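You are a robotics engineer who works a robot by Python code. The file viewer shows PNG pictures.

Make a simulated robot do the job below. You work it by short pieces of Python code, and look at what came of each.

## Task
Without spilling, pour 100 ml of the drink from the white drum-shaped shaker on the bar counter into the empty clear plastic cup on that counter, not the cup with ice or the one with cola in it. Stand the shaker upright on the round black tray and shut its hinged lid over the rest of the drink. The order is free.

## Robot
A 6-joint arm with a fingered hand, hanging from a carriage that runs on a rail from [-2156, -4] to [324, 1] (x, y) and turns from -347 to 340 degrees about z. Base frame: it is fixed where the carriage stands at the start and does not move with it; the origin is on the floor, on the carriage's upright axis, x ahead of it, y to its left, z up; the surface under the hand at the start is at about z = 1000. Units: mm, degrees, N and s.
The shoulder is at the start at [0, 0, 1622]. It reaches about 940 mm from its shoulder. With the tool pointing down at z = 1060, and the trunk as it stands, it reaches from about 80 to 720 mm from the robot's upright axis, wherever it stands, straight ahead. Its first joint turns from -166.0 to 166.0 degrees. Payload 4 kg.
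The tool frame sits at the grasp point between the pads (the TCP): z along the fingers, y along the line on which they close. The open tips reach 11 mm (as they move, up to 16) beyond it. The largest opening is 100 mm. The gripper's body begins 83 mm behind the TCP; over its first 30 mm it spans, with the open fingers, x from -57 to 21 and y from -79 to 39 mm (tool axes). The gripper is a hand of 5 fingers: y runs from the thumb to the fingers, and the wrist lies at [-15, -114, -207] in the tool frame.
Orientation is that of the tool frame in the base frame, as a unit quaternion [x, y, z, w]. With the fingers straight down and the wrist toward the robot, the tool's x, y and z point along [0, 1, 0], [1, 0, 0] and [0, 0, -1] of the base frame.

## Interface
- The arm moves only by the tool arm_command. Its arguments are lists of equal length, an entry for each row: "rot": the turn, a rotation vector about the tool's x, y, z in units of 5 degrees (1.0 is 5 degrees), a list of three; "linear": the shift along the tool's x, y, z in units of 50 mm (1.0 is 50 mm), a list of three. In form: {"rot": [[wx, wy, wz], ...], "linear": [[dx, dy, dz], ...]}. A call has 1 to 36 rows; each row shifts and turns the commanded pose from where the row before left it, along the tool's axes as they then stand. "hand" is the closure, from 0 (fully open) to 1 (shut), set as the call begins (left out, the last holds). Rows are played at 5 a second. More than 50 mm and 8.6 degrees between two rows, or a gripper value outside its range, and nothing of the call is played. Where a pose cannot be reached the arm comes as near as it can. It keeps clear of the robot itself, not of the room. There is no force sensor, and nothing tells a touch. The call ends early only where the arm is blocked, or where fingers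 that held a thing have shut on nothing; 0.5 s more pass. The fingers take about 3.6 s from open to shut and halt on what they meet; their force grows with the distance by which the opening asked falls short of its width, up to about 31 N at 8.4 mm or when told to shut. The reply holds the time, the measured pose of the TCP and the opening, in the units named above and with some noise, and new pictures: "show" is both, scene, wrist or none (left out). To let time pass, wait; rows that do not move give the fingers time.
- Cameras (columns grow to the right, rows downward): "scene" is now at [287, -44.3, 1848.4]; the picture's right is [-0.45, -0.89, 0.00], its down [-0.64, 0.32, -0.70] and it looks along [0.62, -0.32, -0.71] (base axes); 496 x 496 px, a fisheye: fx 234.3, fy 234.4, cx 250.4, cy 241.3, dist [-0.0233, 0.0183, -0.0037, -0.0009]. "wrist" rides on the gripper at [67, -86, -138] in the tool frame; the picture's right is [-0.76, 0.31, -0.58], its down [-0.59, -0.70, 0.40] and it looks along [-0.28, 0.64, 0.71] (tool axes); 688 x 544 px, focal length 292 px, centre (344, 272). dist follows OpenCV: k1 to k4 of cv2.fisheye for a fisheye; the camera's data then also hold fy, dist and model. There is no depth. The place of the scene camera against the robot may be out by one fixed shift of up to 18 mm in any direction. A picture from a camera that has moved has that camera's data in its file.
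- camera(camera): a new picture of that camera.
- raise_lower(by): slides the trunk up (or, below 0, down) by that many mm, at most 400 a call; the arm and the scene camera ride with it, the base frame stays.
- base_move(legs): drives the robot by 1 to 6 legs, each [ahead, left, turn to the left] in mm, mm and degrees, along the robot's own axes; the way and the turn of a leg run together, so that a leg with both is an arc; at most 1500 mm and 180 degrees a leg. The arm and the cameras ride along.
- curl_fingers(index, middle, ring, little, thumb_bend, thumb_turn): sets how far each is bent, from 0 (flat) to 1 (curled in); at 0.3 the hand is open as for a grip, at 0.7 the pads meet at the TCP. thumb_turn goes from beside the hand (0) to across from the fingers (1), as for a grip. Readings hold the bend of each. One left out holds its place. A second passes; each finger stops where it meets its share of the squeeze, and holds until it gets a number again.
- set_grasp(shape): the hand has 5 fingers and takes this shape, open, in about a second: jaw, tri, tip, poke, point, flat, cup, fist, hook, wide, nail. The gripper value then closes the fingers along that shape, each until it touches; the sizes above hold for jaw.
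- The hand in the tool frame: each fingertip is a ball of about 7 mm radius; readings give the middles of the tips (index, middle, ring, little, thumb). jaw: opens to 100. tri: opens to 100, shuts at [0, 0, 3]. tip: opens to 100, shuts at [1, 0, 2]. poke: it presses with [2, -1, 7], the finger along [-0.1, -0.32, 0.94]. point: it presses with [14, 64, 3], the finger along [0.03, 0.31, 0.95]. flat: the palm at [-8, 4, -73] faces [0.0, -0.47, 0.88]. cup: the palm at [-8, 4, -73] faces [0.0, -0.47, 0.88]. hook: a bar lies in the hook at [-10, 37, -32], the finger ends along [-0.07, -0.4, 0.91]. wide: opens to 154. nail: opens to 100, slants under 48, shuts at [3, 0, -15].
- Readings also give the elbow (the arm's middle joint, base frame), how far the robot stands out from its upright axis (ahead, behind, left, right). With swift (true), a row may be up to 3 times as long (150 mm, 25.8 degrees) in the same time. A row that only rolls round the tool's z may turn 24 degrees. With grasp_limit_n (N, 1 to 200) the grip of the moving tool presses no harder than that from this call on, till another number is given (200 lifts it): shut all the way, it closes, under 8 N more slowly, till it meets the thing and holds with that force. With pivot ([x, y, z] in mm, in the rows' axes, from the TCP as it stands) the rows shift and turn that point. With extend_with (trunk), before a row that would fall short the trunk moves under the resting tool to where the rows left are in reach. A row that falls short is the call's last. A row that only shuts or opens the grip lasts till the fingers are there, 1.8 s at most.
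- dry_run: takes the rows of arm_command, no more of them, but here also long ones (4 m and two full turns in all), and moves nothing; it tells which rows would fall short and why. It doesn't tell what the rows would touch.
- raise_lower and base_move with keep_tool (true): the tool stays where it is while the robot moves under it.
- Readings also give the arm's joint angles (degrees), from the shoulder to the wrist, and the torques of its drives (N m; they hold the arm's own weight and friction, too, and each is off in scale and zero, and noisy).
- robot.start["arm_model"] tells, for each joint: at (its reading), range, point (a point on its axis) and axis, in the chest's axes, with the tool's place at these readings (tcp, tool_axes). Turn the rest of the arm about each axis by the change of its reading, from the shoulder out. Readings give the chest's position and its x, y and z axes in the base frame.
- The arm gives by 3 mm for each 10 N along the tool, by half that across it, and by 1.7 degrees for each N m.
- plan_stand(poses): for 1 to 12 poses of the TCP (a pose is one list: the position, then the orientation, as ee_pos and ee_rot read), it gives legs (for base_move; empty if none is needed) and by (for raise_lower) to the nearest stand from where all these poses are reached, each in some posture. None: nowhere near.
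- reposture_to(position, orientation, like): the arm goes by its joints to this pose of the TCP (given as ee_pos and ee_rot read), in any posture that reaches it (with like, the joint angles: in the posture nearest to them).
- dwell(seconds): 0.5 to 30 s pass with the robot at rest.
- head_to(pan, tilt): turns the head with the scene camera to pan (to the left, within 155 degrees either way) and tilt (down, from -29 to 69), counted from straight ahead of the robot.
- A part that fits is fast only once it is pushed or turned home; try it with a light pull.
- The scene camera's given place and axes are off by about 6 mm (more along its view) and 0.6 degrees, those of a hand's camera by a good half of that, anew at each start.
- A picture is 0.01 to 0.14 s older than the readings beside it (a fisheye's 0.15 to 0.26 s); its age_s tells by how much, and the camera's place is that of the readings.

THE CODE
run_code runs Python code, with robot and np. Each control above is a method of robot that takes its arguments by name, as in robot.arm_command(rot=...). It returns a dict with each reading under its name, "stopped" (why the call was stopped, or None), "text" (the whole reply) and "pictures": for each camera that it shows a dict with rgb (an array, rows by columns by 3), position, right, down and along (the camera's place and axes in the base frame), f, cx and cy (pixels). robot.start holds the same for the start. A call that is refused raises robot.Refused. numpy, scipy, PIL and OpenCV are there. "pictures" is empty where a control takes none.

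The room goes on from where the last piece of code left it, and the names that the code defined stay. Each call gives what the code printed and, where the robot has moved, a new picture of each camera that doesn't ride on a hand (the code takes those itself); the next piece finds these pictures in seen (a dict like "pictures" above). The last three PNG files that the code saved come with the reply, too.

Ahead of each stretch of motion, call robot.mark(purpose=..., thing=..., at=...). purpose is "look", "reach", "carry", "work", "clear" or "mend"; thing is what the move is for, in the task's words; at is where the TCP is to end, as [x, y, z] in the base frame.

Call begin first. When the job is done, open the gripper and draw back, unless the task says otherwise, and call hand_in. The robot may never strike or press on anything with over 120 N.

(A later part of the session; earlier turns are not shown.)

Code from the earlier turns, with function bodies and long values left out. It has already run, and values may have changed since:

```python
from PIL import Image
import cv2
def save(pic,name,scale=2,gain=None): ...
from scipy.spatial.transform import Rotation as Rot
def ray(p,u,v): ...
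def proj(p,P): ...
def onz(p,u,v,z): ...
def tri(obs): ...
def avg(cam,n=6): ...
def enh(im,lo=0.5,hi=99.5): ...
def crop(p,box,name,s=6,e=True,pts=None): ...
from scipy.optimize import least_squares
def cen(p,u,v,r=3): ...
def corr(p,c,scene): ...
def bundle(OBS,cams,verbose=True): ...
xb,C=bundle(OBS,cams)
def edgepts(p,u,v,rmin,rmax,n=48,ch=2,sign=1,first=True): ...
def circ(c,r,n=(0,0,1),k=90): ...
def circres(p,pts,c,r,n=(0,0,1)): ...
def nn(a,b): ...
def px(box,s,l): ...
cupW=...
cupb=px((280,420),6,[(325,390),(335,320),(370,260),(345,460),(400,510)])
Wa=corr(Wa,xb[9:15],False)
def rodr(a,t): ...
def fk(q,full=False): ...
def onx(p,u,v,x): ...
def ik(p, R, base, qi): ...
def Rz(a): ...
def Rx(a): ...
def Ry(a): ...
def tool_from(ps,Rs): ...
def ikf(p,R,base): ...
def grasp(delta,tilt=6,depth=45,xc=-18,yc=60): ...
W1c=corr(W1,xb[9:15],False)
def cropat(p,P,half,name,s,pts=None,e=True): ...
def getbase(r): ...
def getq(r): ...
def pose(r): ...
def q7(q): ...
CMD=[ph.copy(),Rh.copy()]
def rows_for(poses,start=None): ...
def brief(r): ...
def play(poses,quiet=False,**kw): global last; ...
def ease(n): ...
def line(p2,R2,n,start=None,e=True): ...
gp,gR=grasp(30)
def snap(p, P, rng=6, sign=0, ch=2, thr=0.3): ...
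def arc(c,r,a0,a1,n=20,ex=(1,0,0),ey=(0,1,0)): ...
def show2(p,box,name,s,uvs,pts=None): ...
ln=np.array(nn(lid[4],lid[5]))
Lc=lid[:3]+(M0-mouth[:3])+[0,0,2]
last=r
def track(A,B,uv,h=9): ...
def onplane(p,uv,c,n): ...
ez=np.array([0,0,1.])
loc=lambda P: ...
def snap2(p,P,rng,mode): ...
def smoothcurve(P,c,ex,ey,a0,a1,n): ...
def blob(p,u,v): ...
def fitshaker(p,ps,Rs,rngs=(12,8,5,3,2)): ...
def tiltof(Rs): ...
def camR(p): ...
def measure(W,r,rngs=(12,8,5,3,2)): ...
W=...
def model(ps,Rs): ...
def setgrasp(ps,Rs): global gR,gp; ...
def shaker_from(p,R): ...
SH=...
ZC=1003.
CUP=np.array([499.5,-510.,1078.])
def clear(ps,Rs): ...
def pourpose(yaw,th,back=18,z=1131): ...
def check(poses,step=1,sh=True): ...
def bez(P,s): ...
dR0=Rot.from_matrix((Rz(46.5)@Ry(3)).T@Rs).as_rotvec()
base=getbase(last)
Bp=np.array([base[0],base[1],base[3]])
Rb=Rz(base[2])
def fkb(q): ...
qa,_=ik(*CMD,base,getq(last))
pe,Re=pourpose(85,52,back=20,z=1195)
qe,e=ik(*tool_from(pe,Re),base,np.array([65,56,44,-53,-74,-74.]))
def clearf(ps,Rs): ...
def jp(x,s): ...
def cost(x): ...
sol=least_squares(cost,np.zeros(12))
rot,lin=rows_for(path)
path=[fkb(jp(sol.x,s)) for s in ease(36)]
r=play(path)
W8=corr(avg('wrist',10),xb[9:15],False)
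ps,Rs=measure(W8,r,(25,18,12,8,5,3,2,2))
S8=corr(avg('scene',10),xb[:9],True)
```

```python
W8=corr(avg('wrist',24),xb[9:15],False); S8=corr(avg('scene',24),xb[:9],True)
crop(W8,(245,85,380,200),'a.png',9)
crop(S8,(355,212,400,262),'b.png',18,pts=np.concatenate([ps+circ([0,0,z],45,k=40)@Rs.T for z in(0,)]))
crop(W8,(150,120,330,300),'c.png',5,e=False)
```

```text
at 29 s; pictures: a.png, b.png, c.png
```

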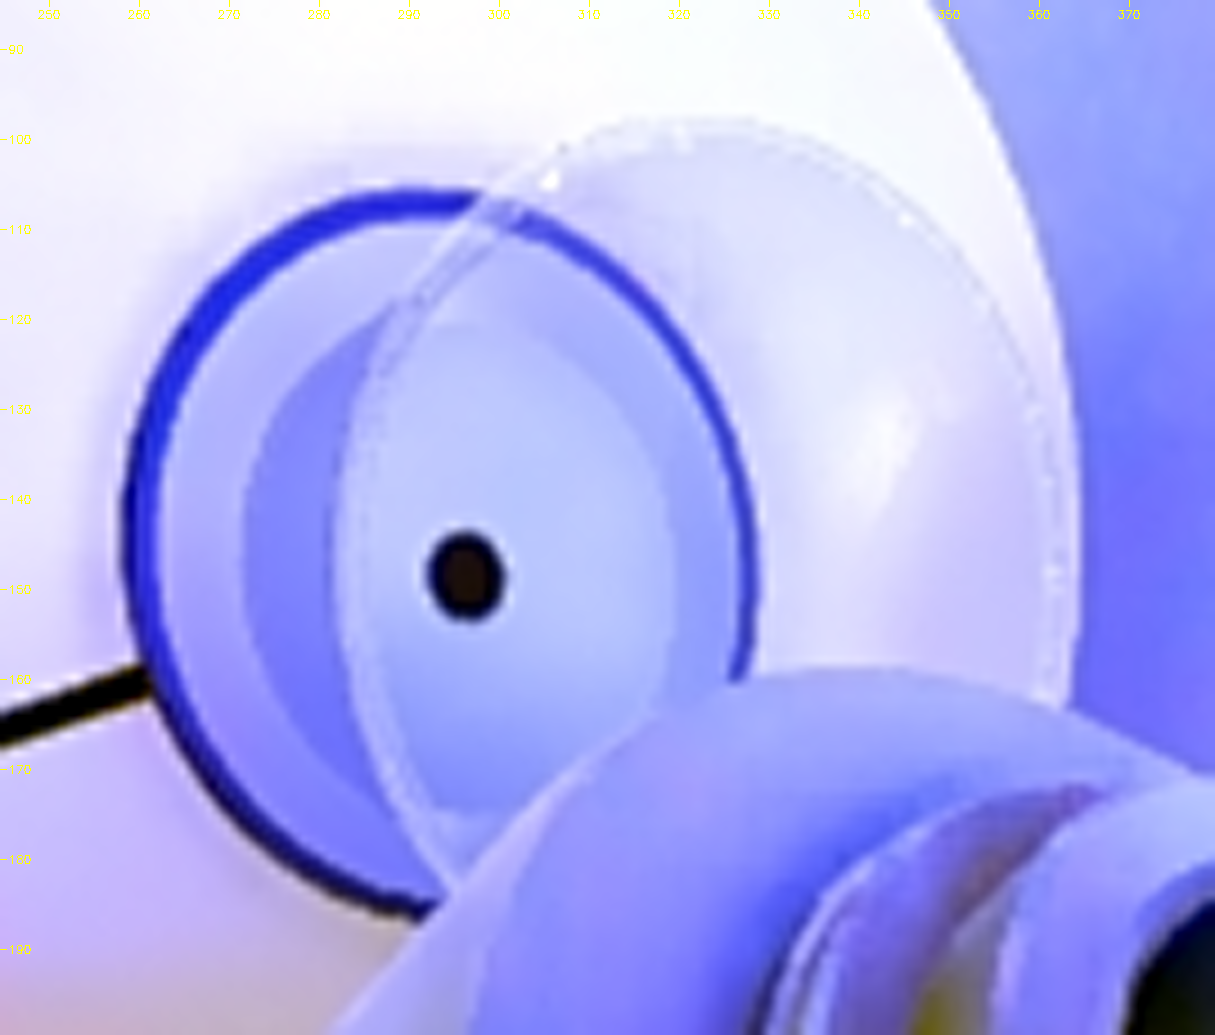

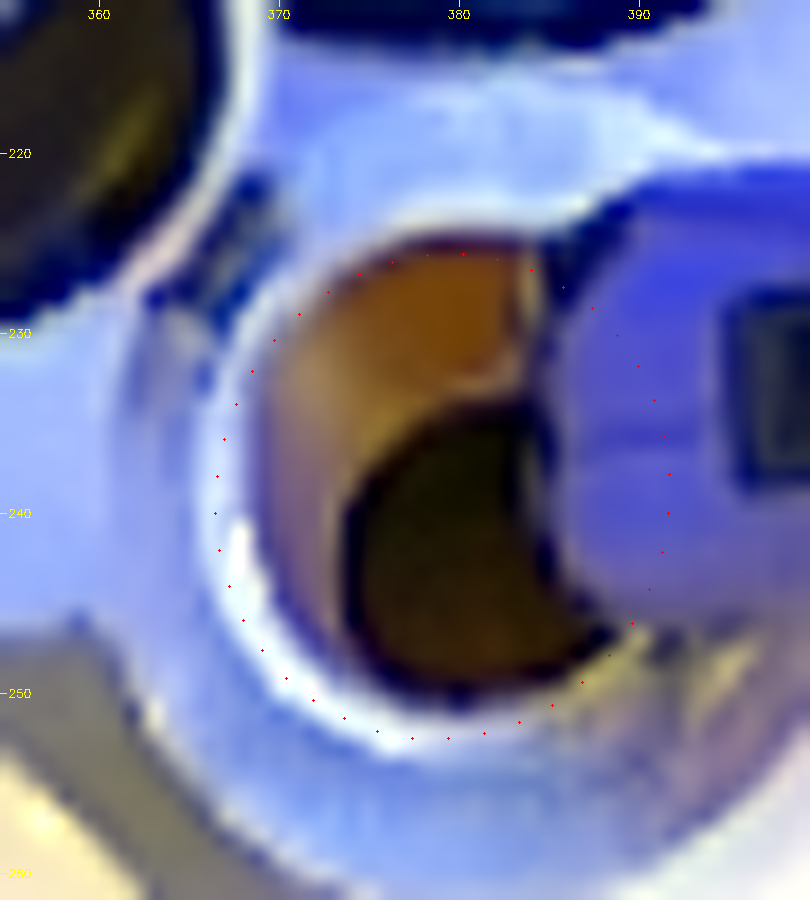

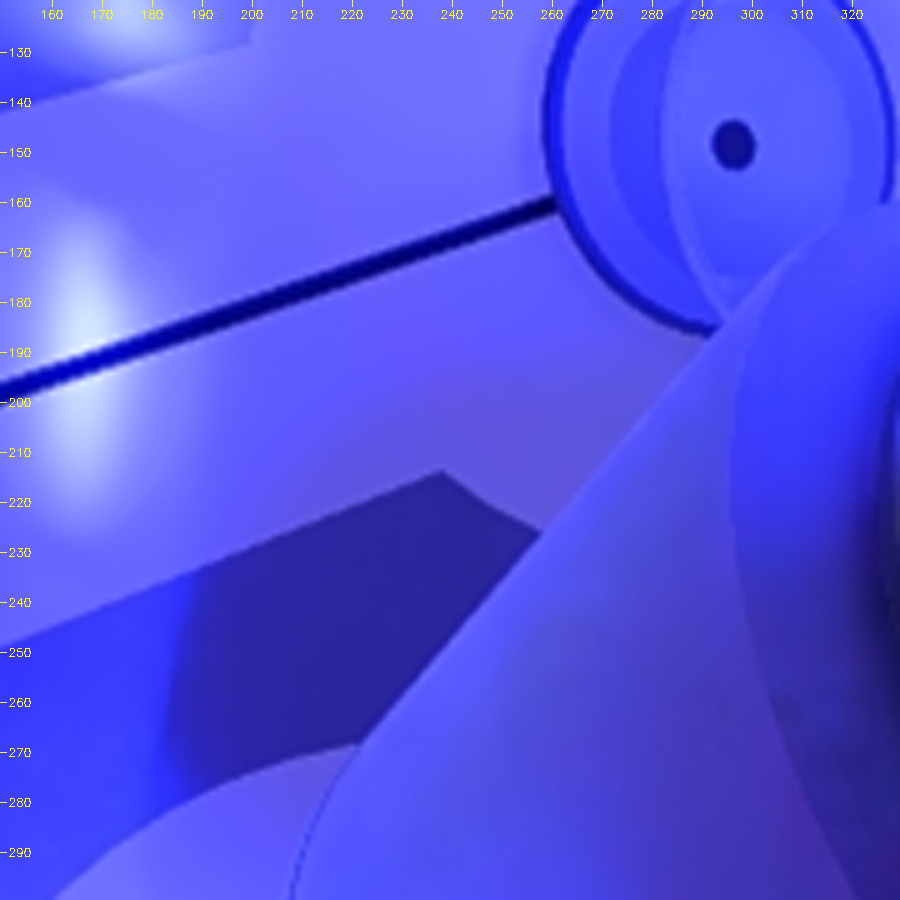

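```python
b=(245,85)
rimO=px(b,9,[(330,540),(345,420),(385,315),(470,205),(565,147),(640,122),(720,117),(800,132),(880,172),(960,250),(1030,370),(340,650),(372,780),(425,880)])
rimI=px(b,9,[(360,540),(420,310),(490,235),(720,145),(850,185),(1045,600),(390,750),(440,855)])
botD=px(b,9,[(243,540),(252,450),(290,375),(345,327),(255,640),(295,725),(350,785),(460,810),(660,690),(678,580),(665,480),(620,395),(560,340)])
np.set_printoptions(precision=2,suppress=True,linewidth=200)
print('dot',tri([(Wa,348,481.2),(W8,296.3,148.6)]),tri([(C['S2'],226.5,279.2),(Wa,348,481.2),(W8,296.3,148.6),(W1c,333.7,537.3)]))
for zc in(1000,1003,1006):
    sb=least_squares(lambda x:circres(W8,botD,[x[0],x[1],zc],x[2]),[500,-510,30]); 
    so=least_squares(lambda x:np.r_[circres(W8,rimO,[*sb.x[:2],x[0]],x[1]),circres(W8,rimI,[*sb.x[:2],x[0]],x[2])],[1078,47,45])
    print(zc,'W8 bottom',sb.x,np.abs(sb.fun).mean().round(2),'rim',so.x,np.abs(so.fun).mean().round(2))
    d=onz(Wa,348,481.2,zc); s0=least_squares(lambda x:circres(Wa,cupW,[*d[:2],x[0]],x[1]),[1078,46]); s1=least_squares(lambda x:circres(Wa,cupb,d,x[0]),[30]); print('   W0',d,s0.x,np.abs(s0.fun).mean().round(2),s1.x)
s=least_squares(lambda x:np.r_[circres(W8,rimO,x[:3],x[3]+1.5),circres(W8,rimI,x[:3],x[3]-1.5),circres(Wa,cupW,x[:3],x[3])],[500,-510,1078,46]); print('rim stereo',s.x,np.abs(s.fun).mean())
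# liquid inside the shaker seen by the scene camera
mS=px((355,212),18,[(243,480),(255,380),(310,300),(400,248),(480,232),(265,590),(320,665),(400,705),(480,712),(560,688)])
lS=px((355,212),18,[(338,560),(350,495),(400,440),(460,405),(520,393),(345,630),(375,675)])
sm=least_squares(lambda x:circres(S8,mS,ps+x[0]*S8['right']+x[1]*S8['down'],44.5,Rs[:,2]),[0,0]); print(sm.x,np.abs(sm.fun).mean())
pp=ps+sm.x[0]*S8['right']+sm.x[1]*S8['down']
for rr in(40,45,50):
    zs=[]
    for u,v in lS:
        o=Rs.T@(S8['position']-pp); d=Rs.T@ray(S8,u,v); A=d[:2]@d[:2];B=o[:2]@d[:2];Cc=o[:2]@o[:2]-rr**2
        t=(-B+np.sqrt(max(B*B-A*Cc,0)))/A; zs.append((Rs@(o+t*d))[2]/Rs[2,2])
    print(rr,'axis depth of level',np.array(zs))
```

```text
dot (array([ 497.24, -505.18, 1008.39]), [np.float64(2.830388852893801), np.float64(2.831835039120214)]) (array([ 497.98, -506.52, 1008.63]), [np.float64(2.9086500309034067), np.float64(1.8197255019487428), np.float64(4.14784568024607), np.float64(1.3229719354757061)])
1000 W8 bottom [ 497.99 -502.25   32.47] 0.32 rim [1071.76   47.19   44.45] 0.82
   W0 [ 501.04 -512.99 1000.  ] [1072.96   46.72] 0.31 [31.51]
1003 W8 bottom [ 496.72 -502.59   32.2 ] 0.32 rim [1074.16   46.79   44.08] 0.82
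   W0 [ 500.62 -510.8  1003.  ] [1075.54   46.44] 0.31 [31.33]
1006 W8 bottom [ 495.45 -502.94   31.93] 0.32 rim [1076.56   46.4    43.71] 0.82
   W0 [ 500.19 -508.6  1006.  ] [1078.11   46.17] 0.31 [31.14]
rim stereo [ 496.88 -505.67 1079.29   46.68] 0.8579187064108951
[ 4.61 -4.34] 0.12459956896415869
40 axis depth of level [-103.07 -101.48 -106.02 -105.73 -107.17  -87.21  -59.52]
45 axis depth of level [-128.3  -121.86 -124.61 -124.71 -128.13 -128.31 -142.89]
50 axis depth of level [-151.94 -141.88 -143.18 -143.61 -148.62 -160.45 -184.15]
at 29 s; pictures: none, as the robot has not moved
```

```python
np.set_printoptions(precision=1,suppress=True,linewidth=200)
CUP=np.array([496,-503.5,1077.]); ZC=1004.
def pourz(yaw,th,back,gap):
    for z in np.arange(1100,1220,0.5):
        if clearf(*pourpose(yaw,th,back,z))[0]>=gap: return z
print([(t,pourz(85,t,15,12)) for t in(55,60,65,70,72,75,78,81)])
setgrasp(ps,Rs)
def shpath(ps,Rs,pe,Re,n):
    L=np.array([45,0,0.]); w=Rot.from_matrix(Rs.T@Re).as_rotvec(); out=[]
    for s in ease(n):
        R=Rs@Rot.from_rotvec(w*s).as_matrix(); lip=(ps+Rs@L)*(1-s)+(pe+Re@L)*s; out.append(tool_from(lip-R@L,R))
    return out
pe,Re=pourpose(85,65,20,pourz(85,65,20,20))
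path=shpath(ps,Rs,pe,Re,12); check(path,3)
robot.mark(purpose='work',thing='pour 100 ml from the shaker into the empty clear plastic cup',at=path[-1][0].round().tolist())
r=play(path); print(r['bend'])
def look(r,rngs=(18,12,8,5,3,2,2),n=8):
    global ps,Rs,W,S
    W=corr(avg('wrist',n),xb[9:15],False); S=corr(avg('scene',n),xb[:9],True)
    ps,Rs=measure(W,r,rngs); g=-Rs[2]; d=np.r_[g[:2]/np.linalg.norm(g[:2]),0]; lip=ps+Rs@d*45
    print('  lip-cup',lip-CUP,'dir',round(np.degrees(np.arctan2(g[1],g[0])),1),'clear',clear(ps,Rs))
    crop(W,(200,60,520,340),'a.png',3,pts=np.r_[model(ps,Rs),circ(CUP,46.5,k=24),[lip,[lip[0],lip[1],ZC]]])
    crop(S,(320,210,410,300),'b.png',9)
look(r)
```

```text
[(55, np.float64(1159.0)), (60, np.float64(1151.5)), (65, np.float64(1145.5)), (70, np.float64(1140.0)), (72, np.float64(1138.5)), (75, np.float64(1135.5)), (78, np.float64(1133.0)), (81, np.float64(1131.0))]
0 [ 65.  56.  43. -50. -73. -76.] e0.0 dq1 [ 493. -557. 1235.] (45.89, 82.7) dir -5 (36, 58)
3 [ 64.  49.  54. -45. -75. -81.] e0.0 dq5 [ 493. -554. 1225.] (50.54, 83.6) dir -4 (35, 54)
6 [ 61.  40.  68. -26. -74. -97.] e0.0 dq8 [ 493. -548. 1209.] (57.65, 84.4) dir -2 (29, 49)
9 [  57.   34.   74.   -8.  -70. -113.] e0.0 dq4 [ 493. -544. 1196.] (63.55, 84.9) dir -0 (22, 46)
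11 [  57.   32.   75.   -5.  -69. -116.] e0.0 dq1 [ 493. -542. 1193.] (65.0, 85.0) dir -0 (20, 46)
t 32.1 stop None pos [ 444.7 -596.8 1211.9] err [-0.   0.9 -1. ] [0.26, 0.3, 0.11] open 20.7 
 q [56.5, 32.3, 0.0, 75.8, -5.1, -69.6, -116.2] tau [-0.15, 38.14, -0.57, 9.74, 0.27, 3.05, -0.4] chest [75.6, 1.5, 1623.3]
[0.52, 0.61, 0.58, 0.38, 0.55, 1.0]
mouth [ 492.3 -540.7 1193.7] tilt (62.3, 85.5) res [0.28, 0.09, 0.11, True] in-hand turn [1.17, -6.14, 6.65] 
  tips r [37.1 43.7 42.3 35.2 88.7] depth [-49.4 -48.9 -43.  -21.9 -47.4] az [117.8 144.6 167.5 212.1 137.2]
  lip-cup [ -2.1 -16.3  76.8] dir -1.3 clear (17, 41)
at 33 s; pictures: scene, a.png, b.png
```

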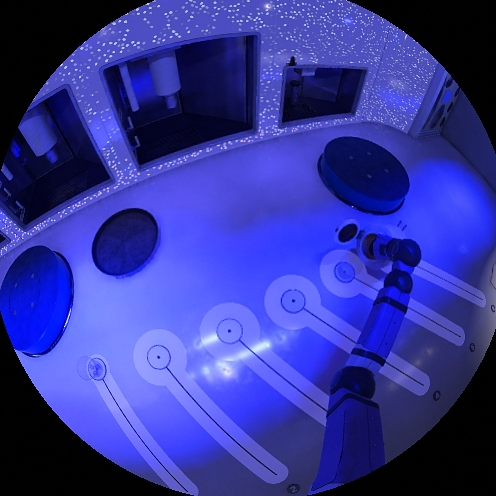

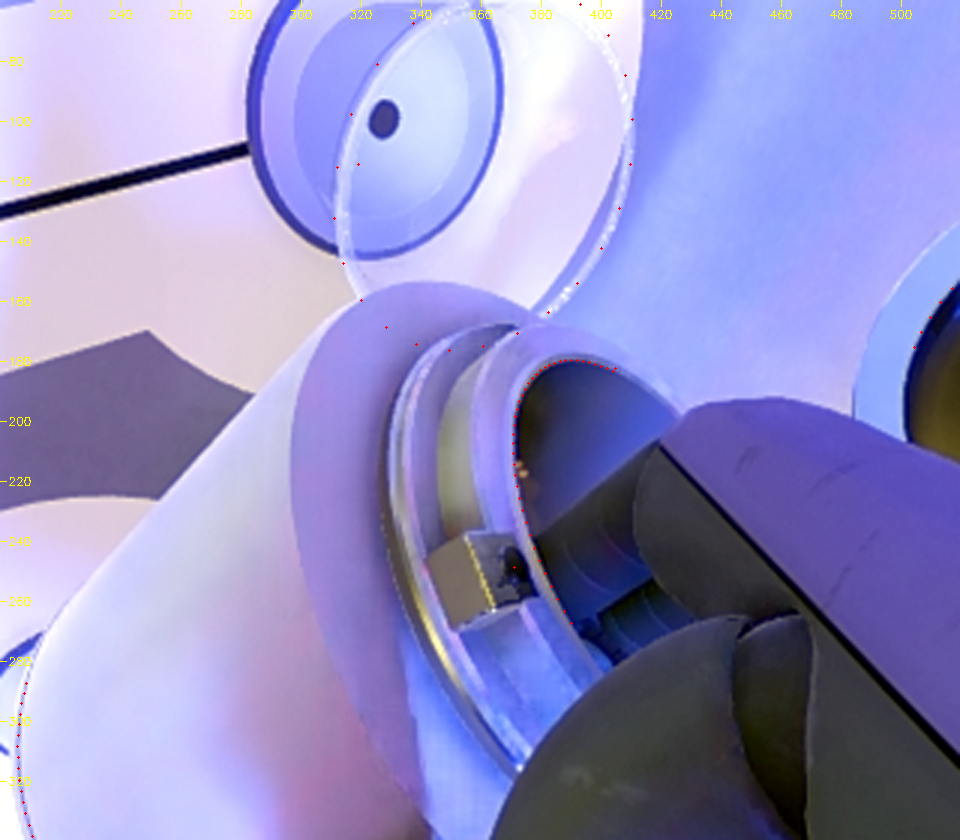

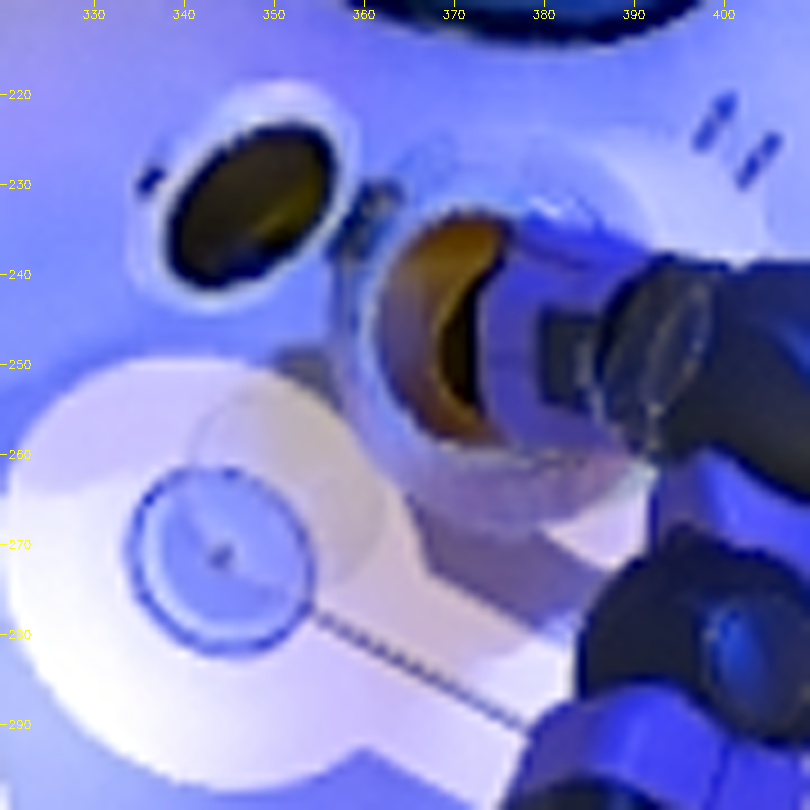

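```python
W9,S9=W,S; hist=[(last['time_s'],ps,Rs,W,S)]
def look(r,rngs=(12,8,5,3,2,2),n=8):
    global ps,Rs,W,S
    W=corr(avg('wrist',n),xb[9:15],False); S=corr(avg('scene',n),xb[:9],True)
    ps,Rs=measure(W,r,rngs); g=-Rs[2]; d=np.r_[g[:2]/np.linalg.norm(g[:2]),0]; lip=ps+Rs@d*45
    print('  lip-cup',lip-CUP,'dir',round(np.degrees(np.arctan2(g[1],g[0])),1),'clear',clear(ps,Rs))
    hist.append((r['time_s'],ps,Rs,W,S))
    crop(W,(260,0,490,260),'a.png',4,pts=np.r_[circ(CUP,46.5,k=24),[lip,[lip[0],lip[1],ZC]]])
    crop(S,(320,215,400,295),'b.png',9)
def tilt_to(th,n,back=17,gap=12,**kw):
    setgrasp(ps,Rs); pe,Re=pourpose(85,th,back,pourz(85,th,back,gap))
    return play(shpath(ps,Rs,pe,Re,n),**kw)
r=tilt_to(70.5,9,back=18,gap=13); look(r)
```

```text
t 36.0 stop None pos [ 443.8 -589.4 1208.3] err [-0.6 -0.2 -0.3] [0.08, 0.21, 0.14] open 21.3 
 q [52.1, 27.0, 0.0, 79.9, 10.8, -61.0, -129.3] tau [-0.05, 36.01, -0.66, 9.75, -0.03, 3.5, -0.32] chest [75.6, 1.4, 1623.3]
mouth [ 490.9 -535.  1185.5] tilt (67.46, 85.2) res [0.21, 0.1, 0.09, True] in-hand turn [0.96, -9.16, 7.28] 
  tips r [37.2 43.3 43.4 35.8 86.9] depth [-51.4 -48.5 -43.8 -25.1 -47. ] az [120.9 144.9 170.  209.4 137.1]
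  lip-cup [ -3.7 -14.3  66.9] dir -0.6 clear (13, 43)
at 38 s; pictures: scene, a.png, b.png
```

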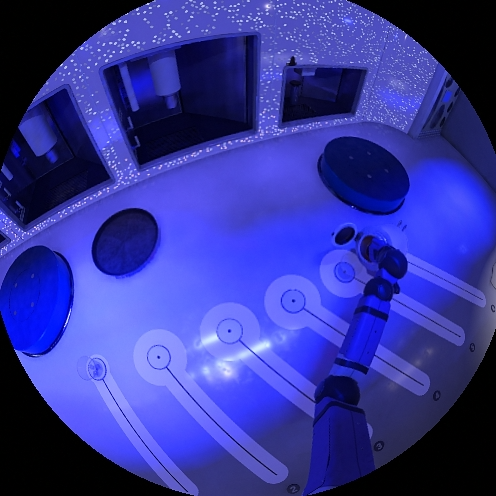

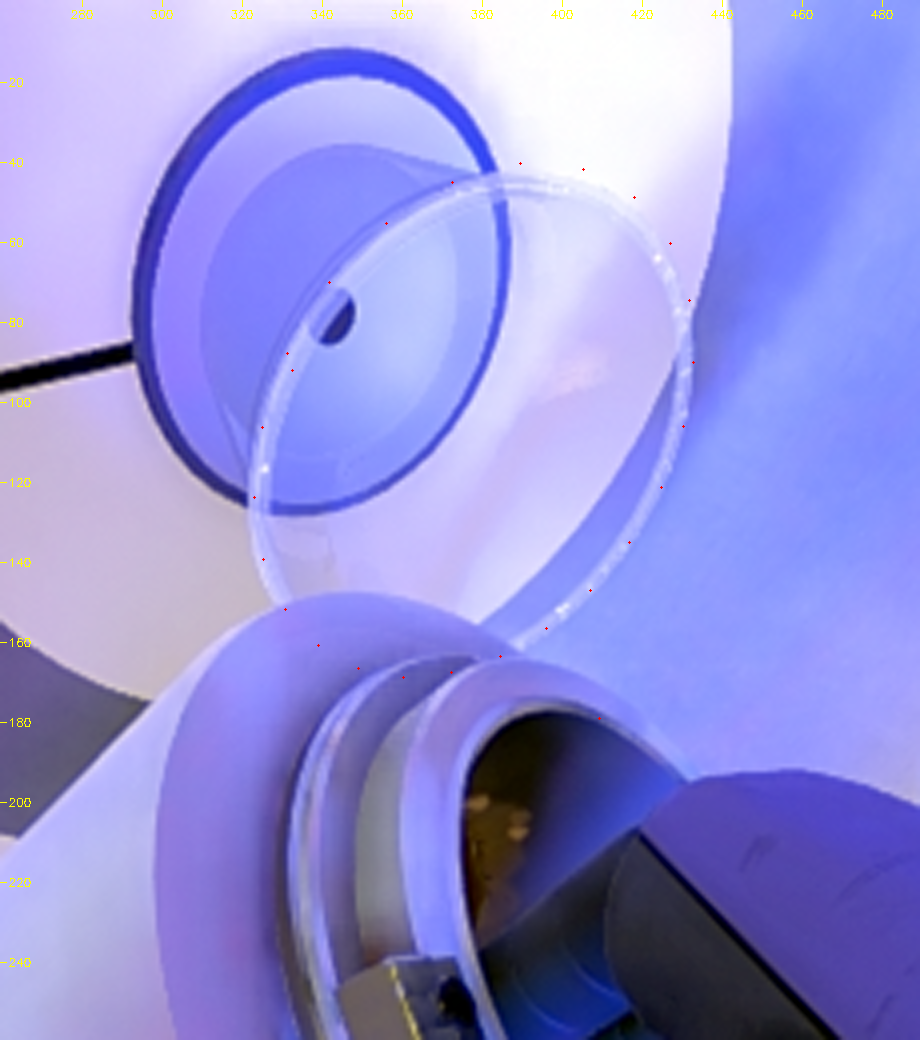

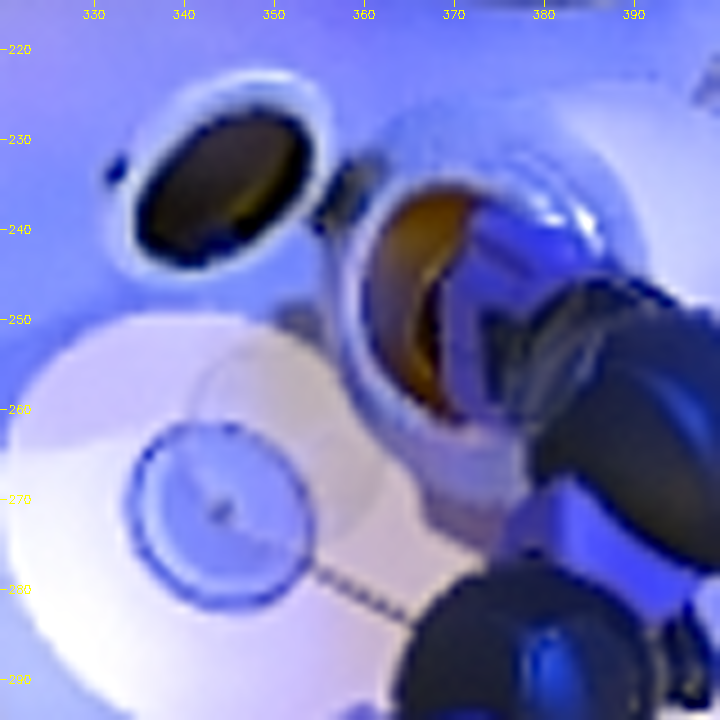

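```python
for i in range(2):
    rr=robot.camera(camera='wrist'); Wt=corr({**rr['pictures']['wrist'],'rgb':rr['pictures']['wrist']['rgb'].astype(float)},xb[9:15],False)
    print(rr['text'][:60]); ps,Rs=measure(Wt,last,(3,2,2))
print(last['bend'],last['fingertips'])
q=dict(W); q['rgb']=(np.clip(W['rgb']/255,0,1)**0.5*255); crop(q,(180,130,500,480),'a.png',3)
```

```text
taken
mouth [ 490.9 -534.9 1185.4] tilt (67.46, 85.3) res [0.29, 0.11, 0.09, True] in-hand turn [0.9, -9.17, 7.2] 
  tips r [37.3 43.4 43.5 35.8 87.1] depth [-51.4 -48.5 -43.9 -25.1 -47. ] az [121.  145.  170.  209.3 137.2]
taken
mouth [ 490.9 -534.9 1185.5] tilt (67.43, 85.3) res [0.25, 0.1, 0.09, True] in-hand turn [0.89, -9.2, 7.25] 
  tips r [37.3 43.4 43.4 35.8 87. ] depth [-51.4 -48.5 -43.8 -25.1 -46.9] az [120.9 144.9 169.9 209.3 137.2]
[0.53, 0.61, 0.58, 0.4, 0.55, 1.0] [[6.4, 25.7, 5.3], [-9.3, 16.9, 4.2], [-27.9, 21.5, 1.3], [-42.8, 45.5, -16.5], [0.7, -26.4, 2.5]]
at 38 s; pictures: a.png
```

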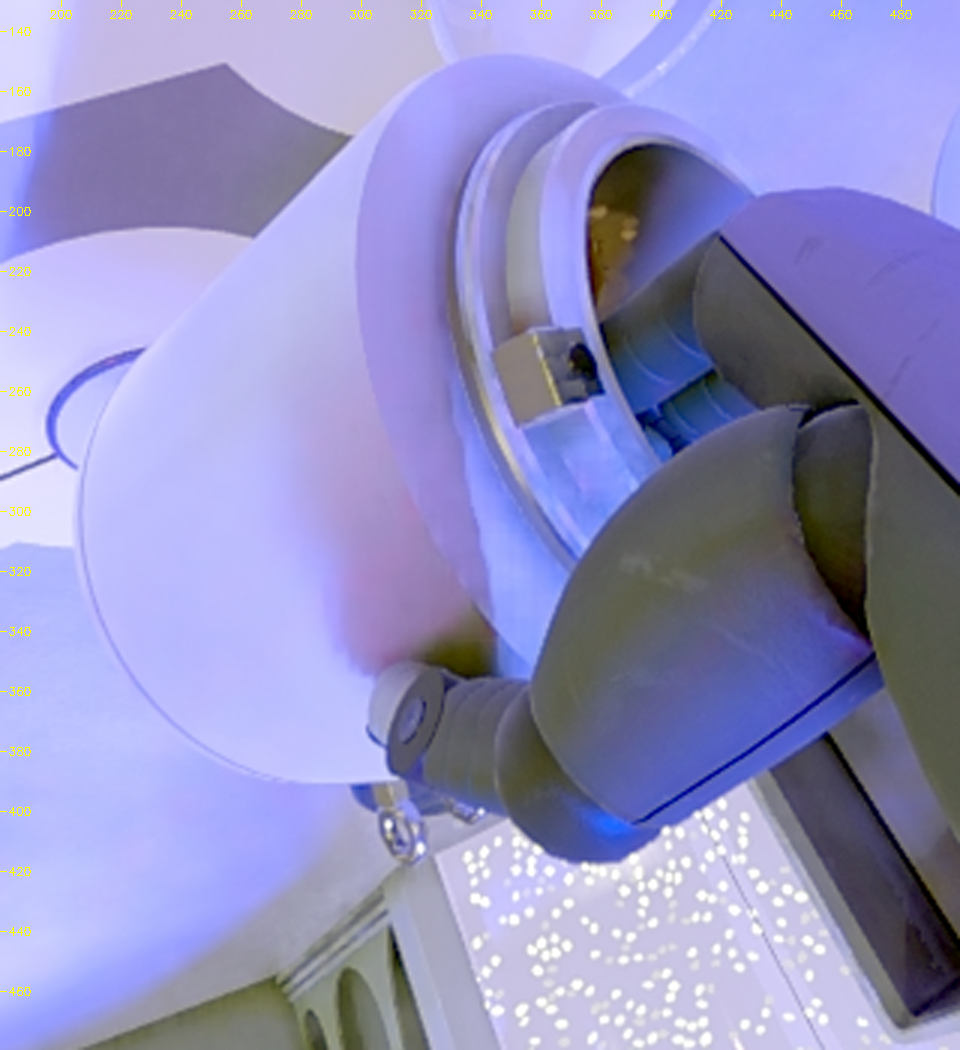

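```python
CUP=np.array([497,-505.5,1077.])
def tilt_to(th,n,back=17,gap=12,yaw=102,dry=False,**kw):
    setgrasp(ps,Rs); pe,Re=pourpose(yaw,th,back,pourz(yaw,th,back,gap)); P=shpath(ps,Rs,pe,Re,n)
    if dry: return check(P,4)
    return play(P,**kw)
tilt_to(73.5,14,back=19,gap=13,dry=True)
r=tilt_to(73.5,14,back=19,gap=13); look(r)
```

```text
0 [  52.   27.   79.   10.  -60. -129.] e0.0 dq1 [ 491. -535. 1185.] (67.52, 85.5) dir -0 (12, 43)
4 [  54.   27.   79.    1.  -58. -126.] e0.0 dq3 [ 495. -536. 1184.] (69.18, 90.2) dir -0 (13, 46)
8 [  57.   27.   77.  -10.  -54. -124.] e0.0 dq3 [ 500. -536. 1182.] (71.72, 97.2) dir 0 (13, 49)
12 [  59.   27.   76.  -17.  -52. -124.] e0.0 dq1 [ 503. -537. 1180.] (73.41, 101.8) dir 0 (13, 52)
13 [  59.   27.   76.  -17.  -51. -124.] e0.0 dq0 [ 504. -537. 1180.] (73.5, 102.0) dir -0 (13, 52)
t 41.8 stop None pos [ 473.2 -600.  1208.1] err [-0.5 -0.8 -0.9] [0.04, 0.06, 0.02] open 21.0 
 q [59.0, 27.4, 0.0, 76.0, -16.9, -51.8, -124.0] tau [-0.22, 36.91, -0.76, 10.46, 0.43, 3.7, -0.37] chest [75.6, 1.4, 1623.3]
mouth [ 503.8 -536.1 1179.3] tilt (73.25, 102.0) res [0.3, 0.11, 0.11, True] in-hand turn [0.76, -9.68, 7.46] 
  tips r [38.1 43.9 42.3 35.1 87.9] depth [-52.2 -50.7 -44.  -23.8 -47.4] az [120.5 145.2 170.  213.3 137.1]
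  lip-cup [  4.  -17.9  59.2] dir -0.1 clear (12, 50)
at 43 s; pictures: scene, a.png, b.png
```

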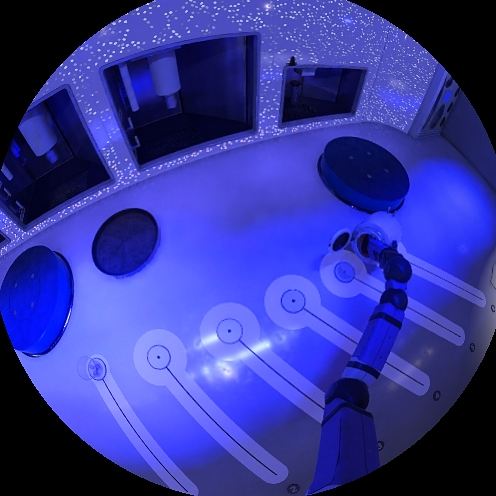

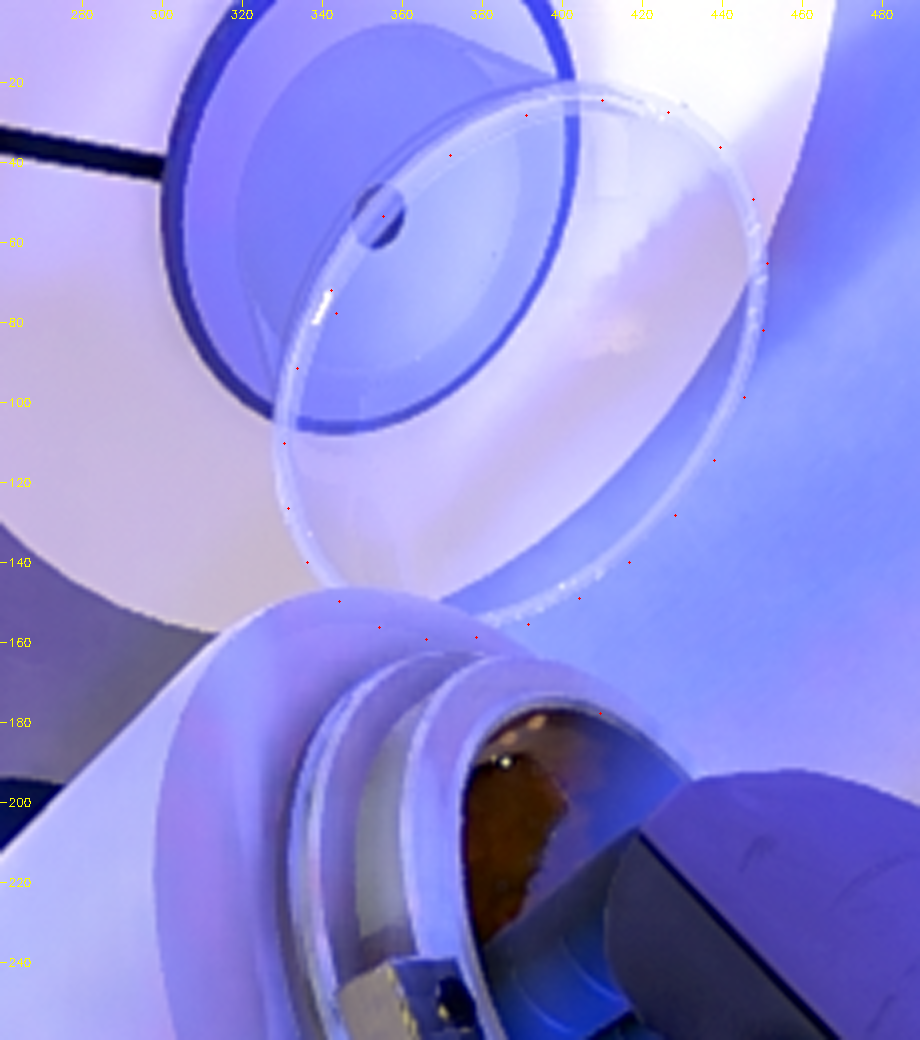

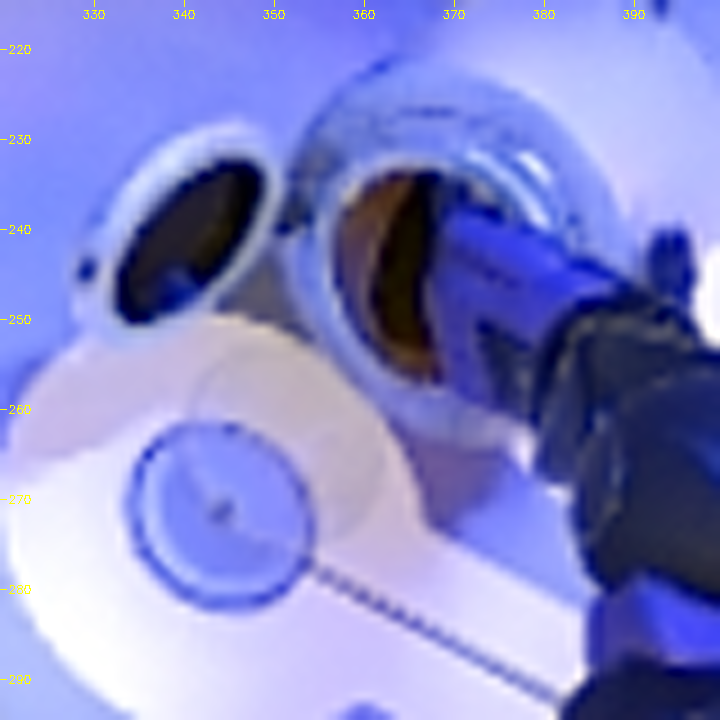

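```python
Sref=corr(avg('scene',20),xb[:9],True); Wref=corr(avg('wrist',16),xb[9:15],False); ps,Rs=measure(Wref,last,(3,2,2))
def onbore(p,u,v,rr):
    o=Rs.T@(p['position']-ps); d=Rs.T@ray(p,u,v); A=d[:2]@d[:2];B=o[:2]@d[:2];Cc=o[:2]@o[:2]-rr**2
    t=(-B+np.sqrt(max(B*B-A*Cc,0)))/A; X=o+t*d; return X.round(1),round((Rs@(X-[45,0,0]))[2],1)
for uv in((378,192),(385,189),(393,190),(401,199),(396,212),(390,229)): print(uv,onbore(Wref,*uv,45),onbore(Wref,*uv,50))
r=tilt_to(75.7,6,back=18,gap=12); look(r)
```

```text
mouth [ 503.7 -536.1 1179.3] tilt (73.25, 102.0) res [0.3, 0.1, 0.09, True] in-hand turn [0.76, -9.68, 7.45] 
  tips r [38.1 43.9 42.3 35.1 87.8] depth [-52.2 -50.7 -44.  -23.8 -47.4] az [120.5 145.2 170.1 213.4 137.1]
(378, 192) (array([ 44.2,   8.4, -21.5]), np.float64(-5.4)) (array([ 50. ,   0.3, -27.5]), np.float64(-12.7))
(385, 189) (array([ 44.6,   6.1, -16.8]), np.float64(-4.4)) (array([ 50. ,  -1.5, -22.2]), np.float64(-11.2))
(393, 190) (array([ 45. ,  -1. , -15.4]), np.float64(-4.4)) (array([ 49.4,  -7.5, -19.7]), np.float64(-9.9))
(401, 199) (array([ 42.9, -13.5, -18.7]), np.float64(-3.4)) (array([ 46.3, -19. , -22.1]), np.float64(-7.6))
(396, 212) (array([ 39.8, -20.9, -30.4]), np.float64(-3.9)) (array([ 42.7, -26. , -33.8]), np.float64(-7.6))
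(390, 229) (array([ 33.8, -29.7, -45.8]), np.float64(-2.5)) (array([ 36.2, -34.5, -49.2]), np.float64(-5.9))
t 43.8 stop None pos [ 472.9 -595.4 1208.4] err [ 0.3  0.4 -1.1] [0.26, 0.03, 0.24] open 21.0 
 q [58.6, 25.7, 0.0, 77.5, -15.4, -49.8, -125.6] tau [0.26, 35.42, -0.82, 10.13, 0.36, 3.85, -0.43] chest [75.6, 1.4, 1623.3]
mouth [ 502.9 -532.9 1177. ] tilt (75.04, 102.4) res [0.21, 0.1, 0.09, True] in-hand turn [0.78, -9.92, 7.57] 
  tips r [38.  42.8 43.  36.1 88. ] depth [-51.7 -49.6 -43.3 -23.3 -46.4] az [122.3 148.2 171.2 213.8 137.9]
  lip-cup [  3.4 -16.   56.6] dir 0.2 clear (11, 52)
at 45 s; pictures: scene, a.png, b.png
```

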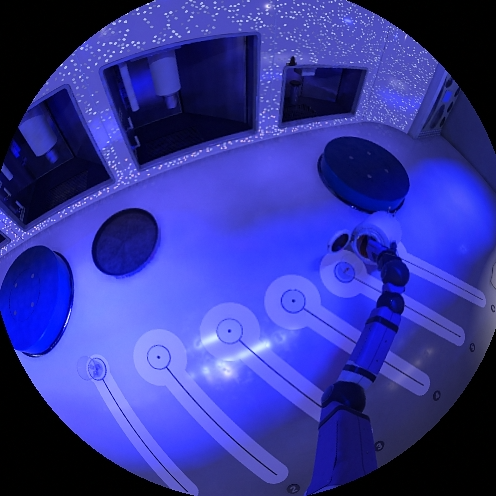

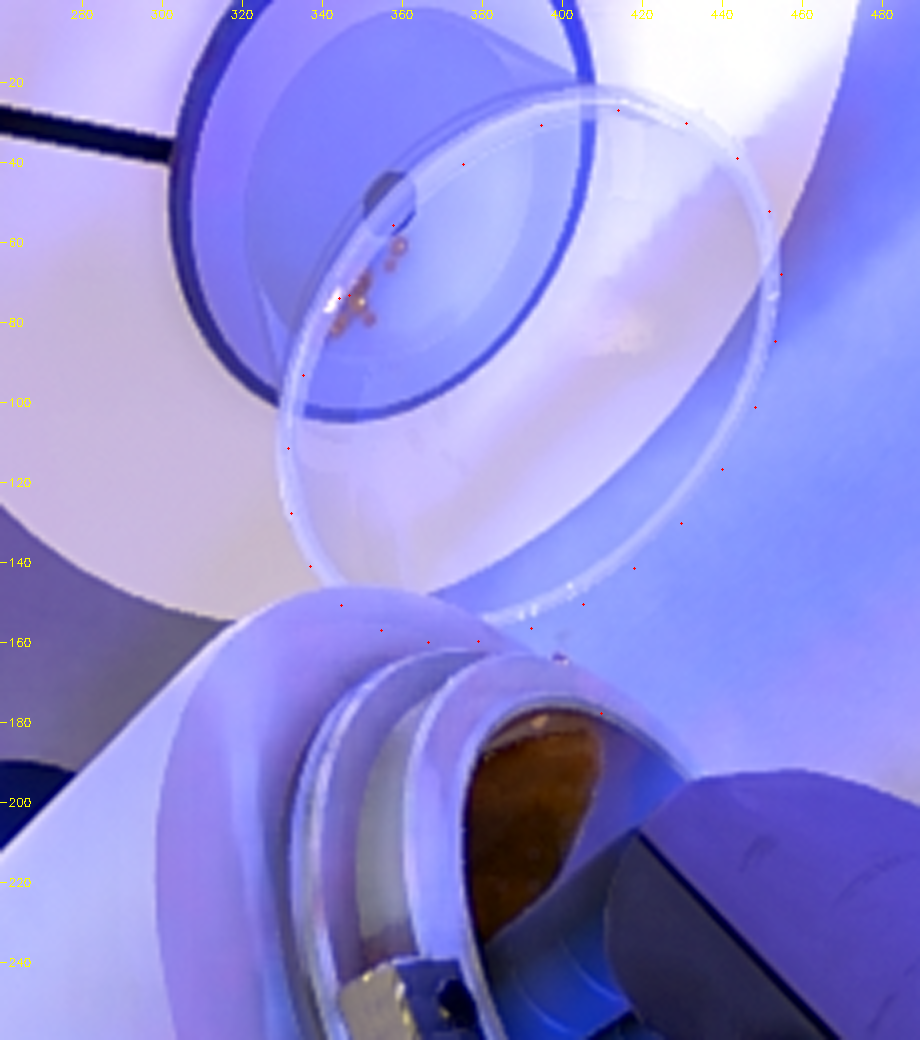

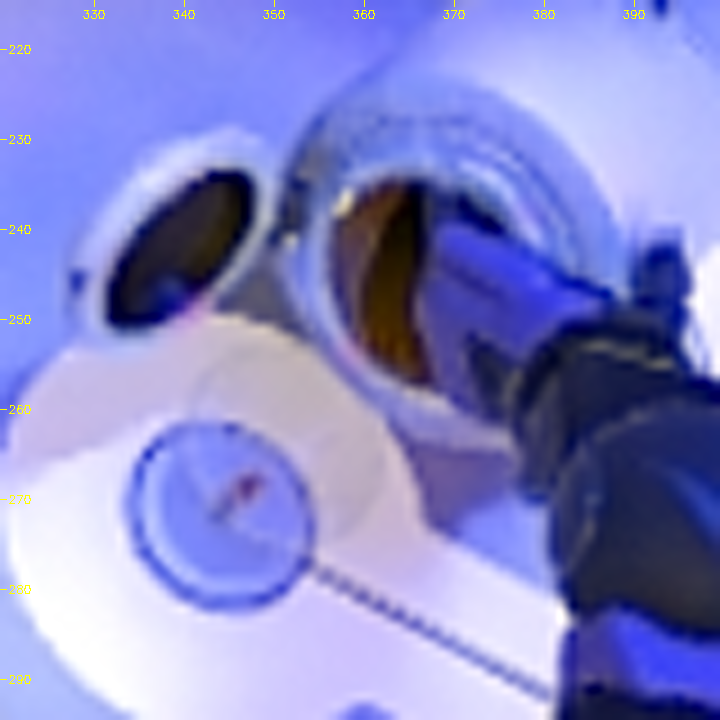

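```python
def nudge(dth,n,dback=0,dz=0,**kw):
    g=-Rs[2]; d=np.r_[g[:2]/np.linalg.norm(g[:2]),0]; lip=ps+Rs@d*45
    h=np.r_[Rs[:2,2],0]; h/=np.linalg.norm(h); ax=np.cross(ez,h); P=[]
    for s in ease(n):
        Q=rodr(ax,np.radians(dth*s)); P.append((lip+Q@(CMD[0]-lip)+s*(-dback*h+dz*ez),Q@CMD[1]))
    return play(P,**kw)
def burst(n,name='c.png',box=(300,0,470,250)):
    ims=[robot.camera(camera='wrist')['pictures']['wrist']['rgb'][box[1]:box[3],box[0]:box[2]] for _ in range(n)]
    im=enh(np.concatenate(ims,1)); Image.fromarray(cv2.resize(im,None,fx=2,fy=2,interpolation=cv2.INTER_CUBIC)).save(name)
r=nudge(2.5,10,dz=-1); burst(4); look(r,n=4)
```

```text
t 47.3 stop None pos [ 470.4 -591.7 1209.9] err [-1.5  0.8 -1.4] [0.26, -0.13, 0.28] open 21.0 
 q [58.0, 23.8, 0.0, 79.2, -13.4, -47.3, -127.9] tau [0.16, 35.29, -1.02, 10.78, 0.27, 4.06, -0.36] chest [75.6, 1.4, 1623.3]
mouth [ 501.3 -530.5 1177.3] tilt (76.76, 102.2) res [0.2, 0.18, 0.09, True] in-hand turn [1.01, -10.87, 7.59] 
  tips r [38.1 42.7 42.7 35.2 88. ] depth [-51.6 -49.3 -42.8 -22.9 -45.8] az [121.6 147.5 170.6 213.8 137.5]
  lip-cup [  2.1 -15.   56.5] dir 0.2 clear (11, 57)
at 54 s; pictures: scene, c.png, a.png, b.png
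```

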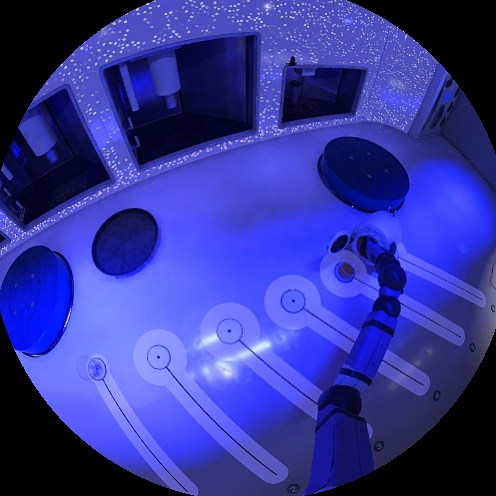

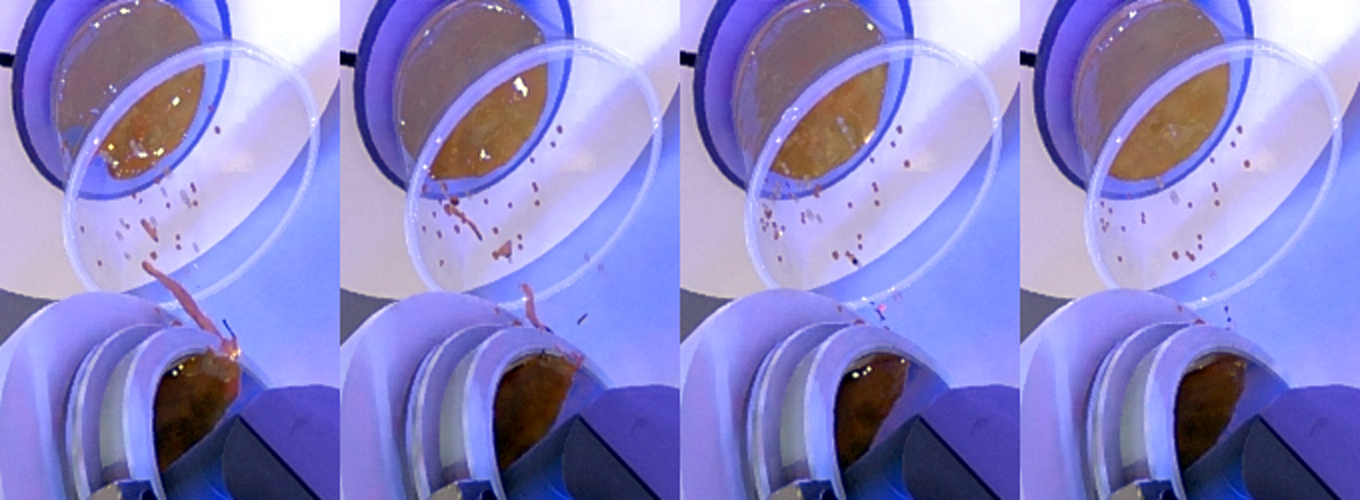

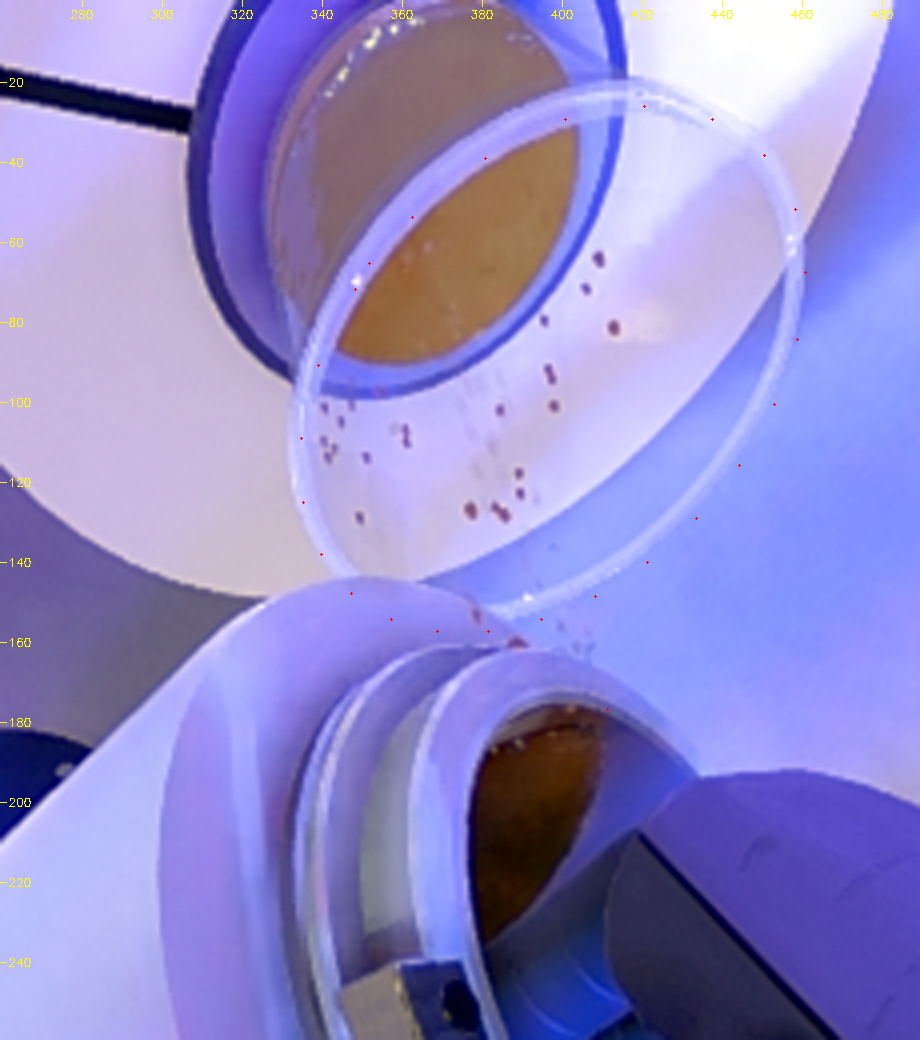

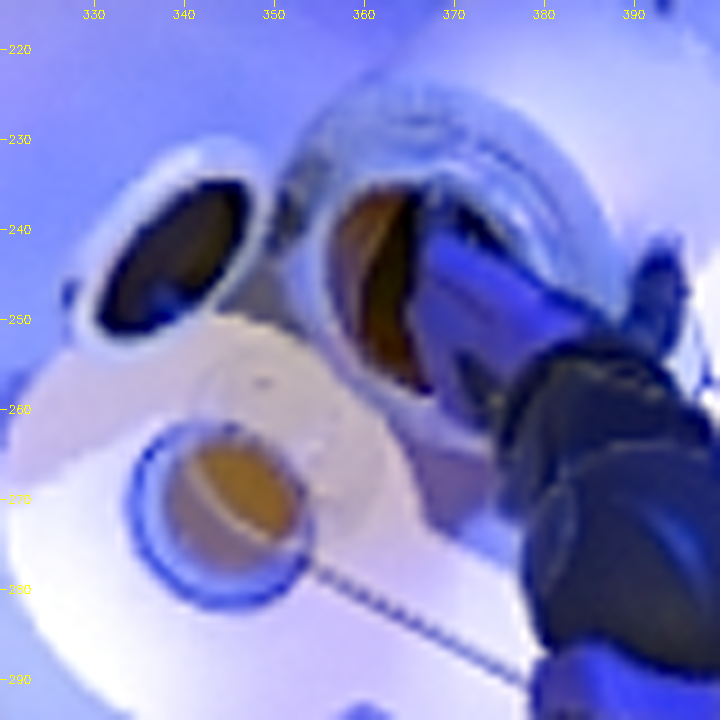

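```python
crop(Wref,(295,0,460,165),'a.png',7)
Wn=corr(avg('wrist',6),xb[9:15],False)
crop(Wn,(300,0,470,165),'b.png',7)
crop(Wn,(100,0,688,400),'c.png',2)
```

```text
at 59 s; pictures: a.png, b.png, c.png
```

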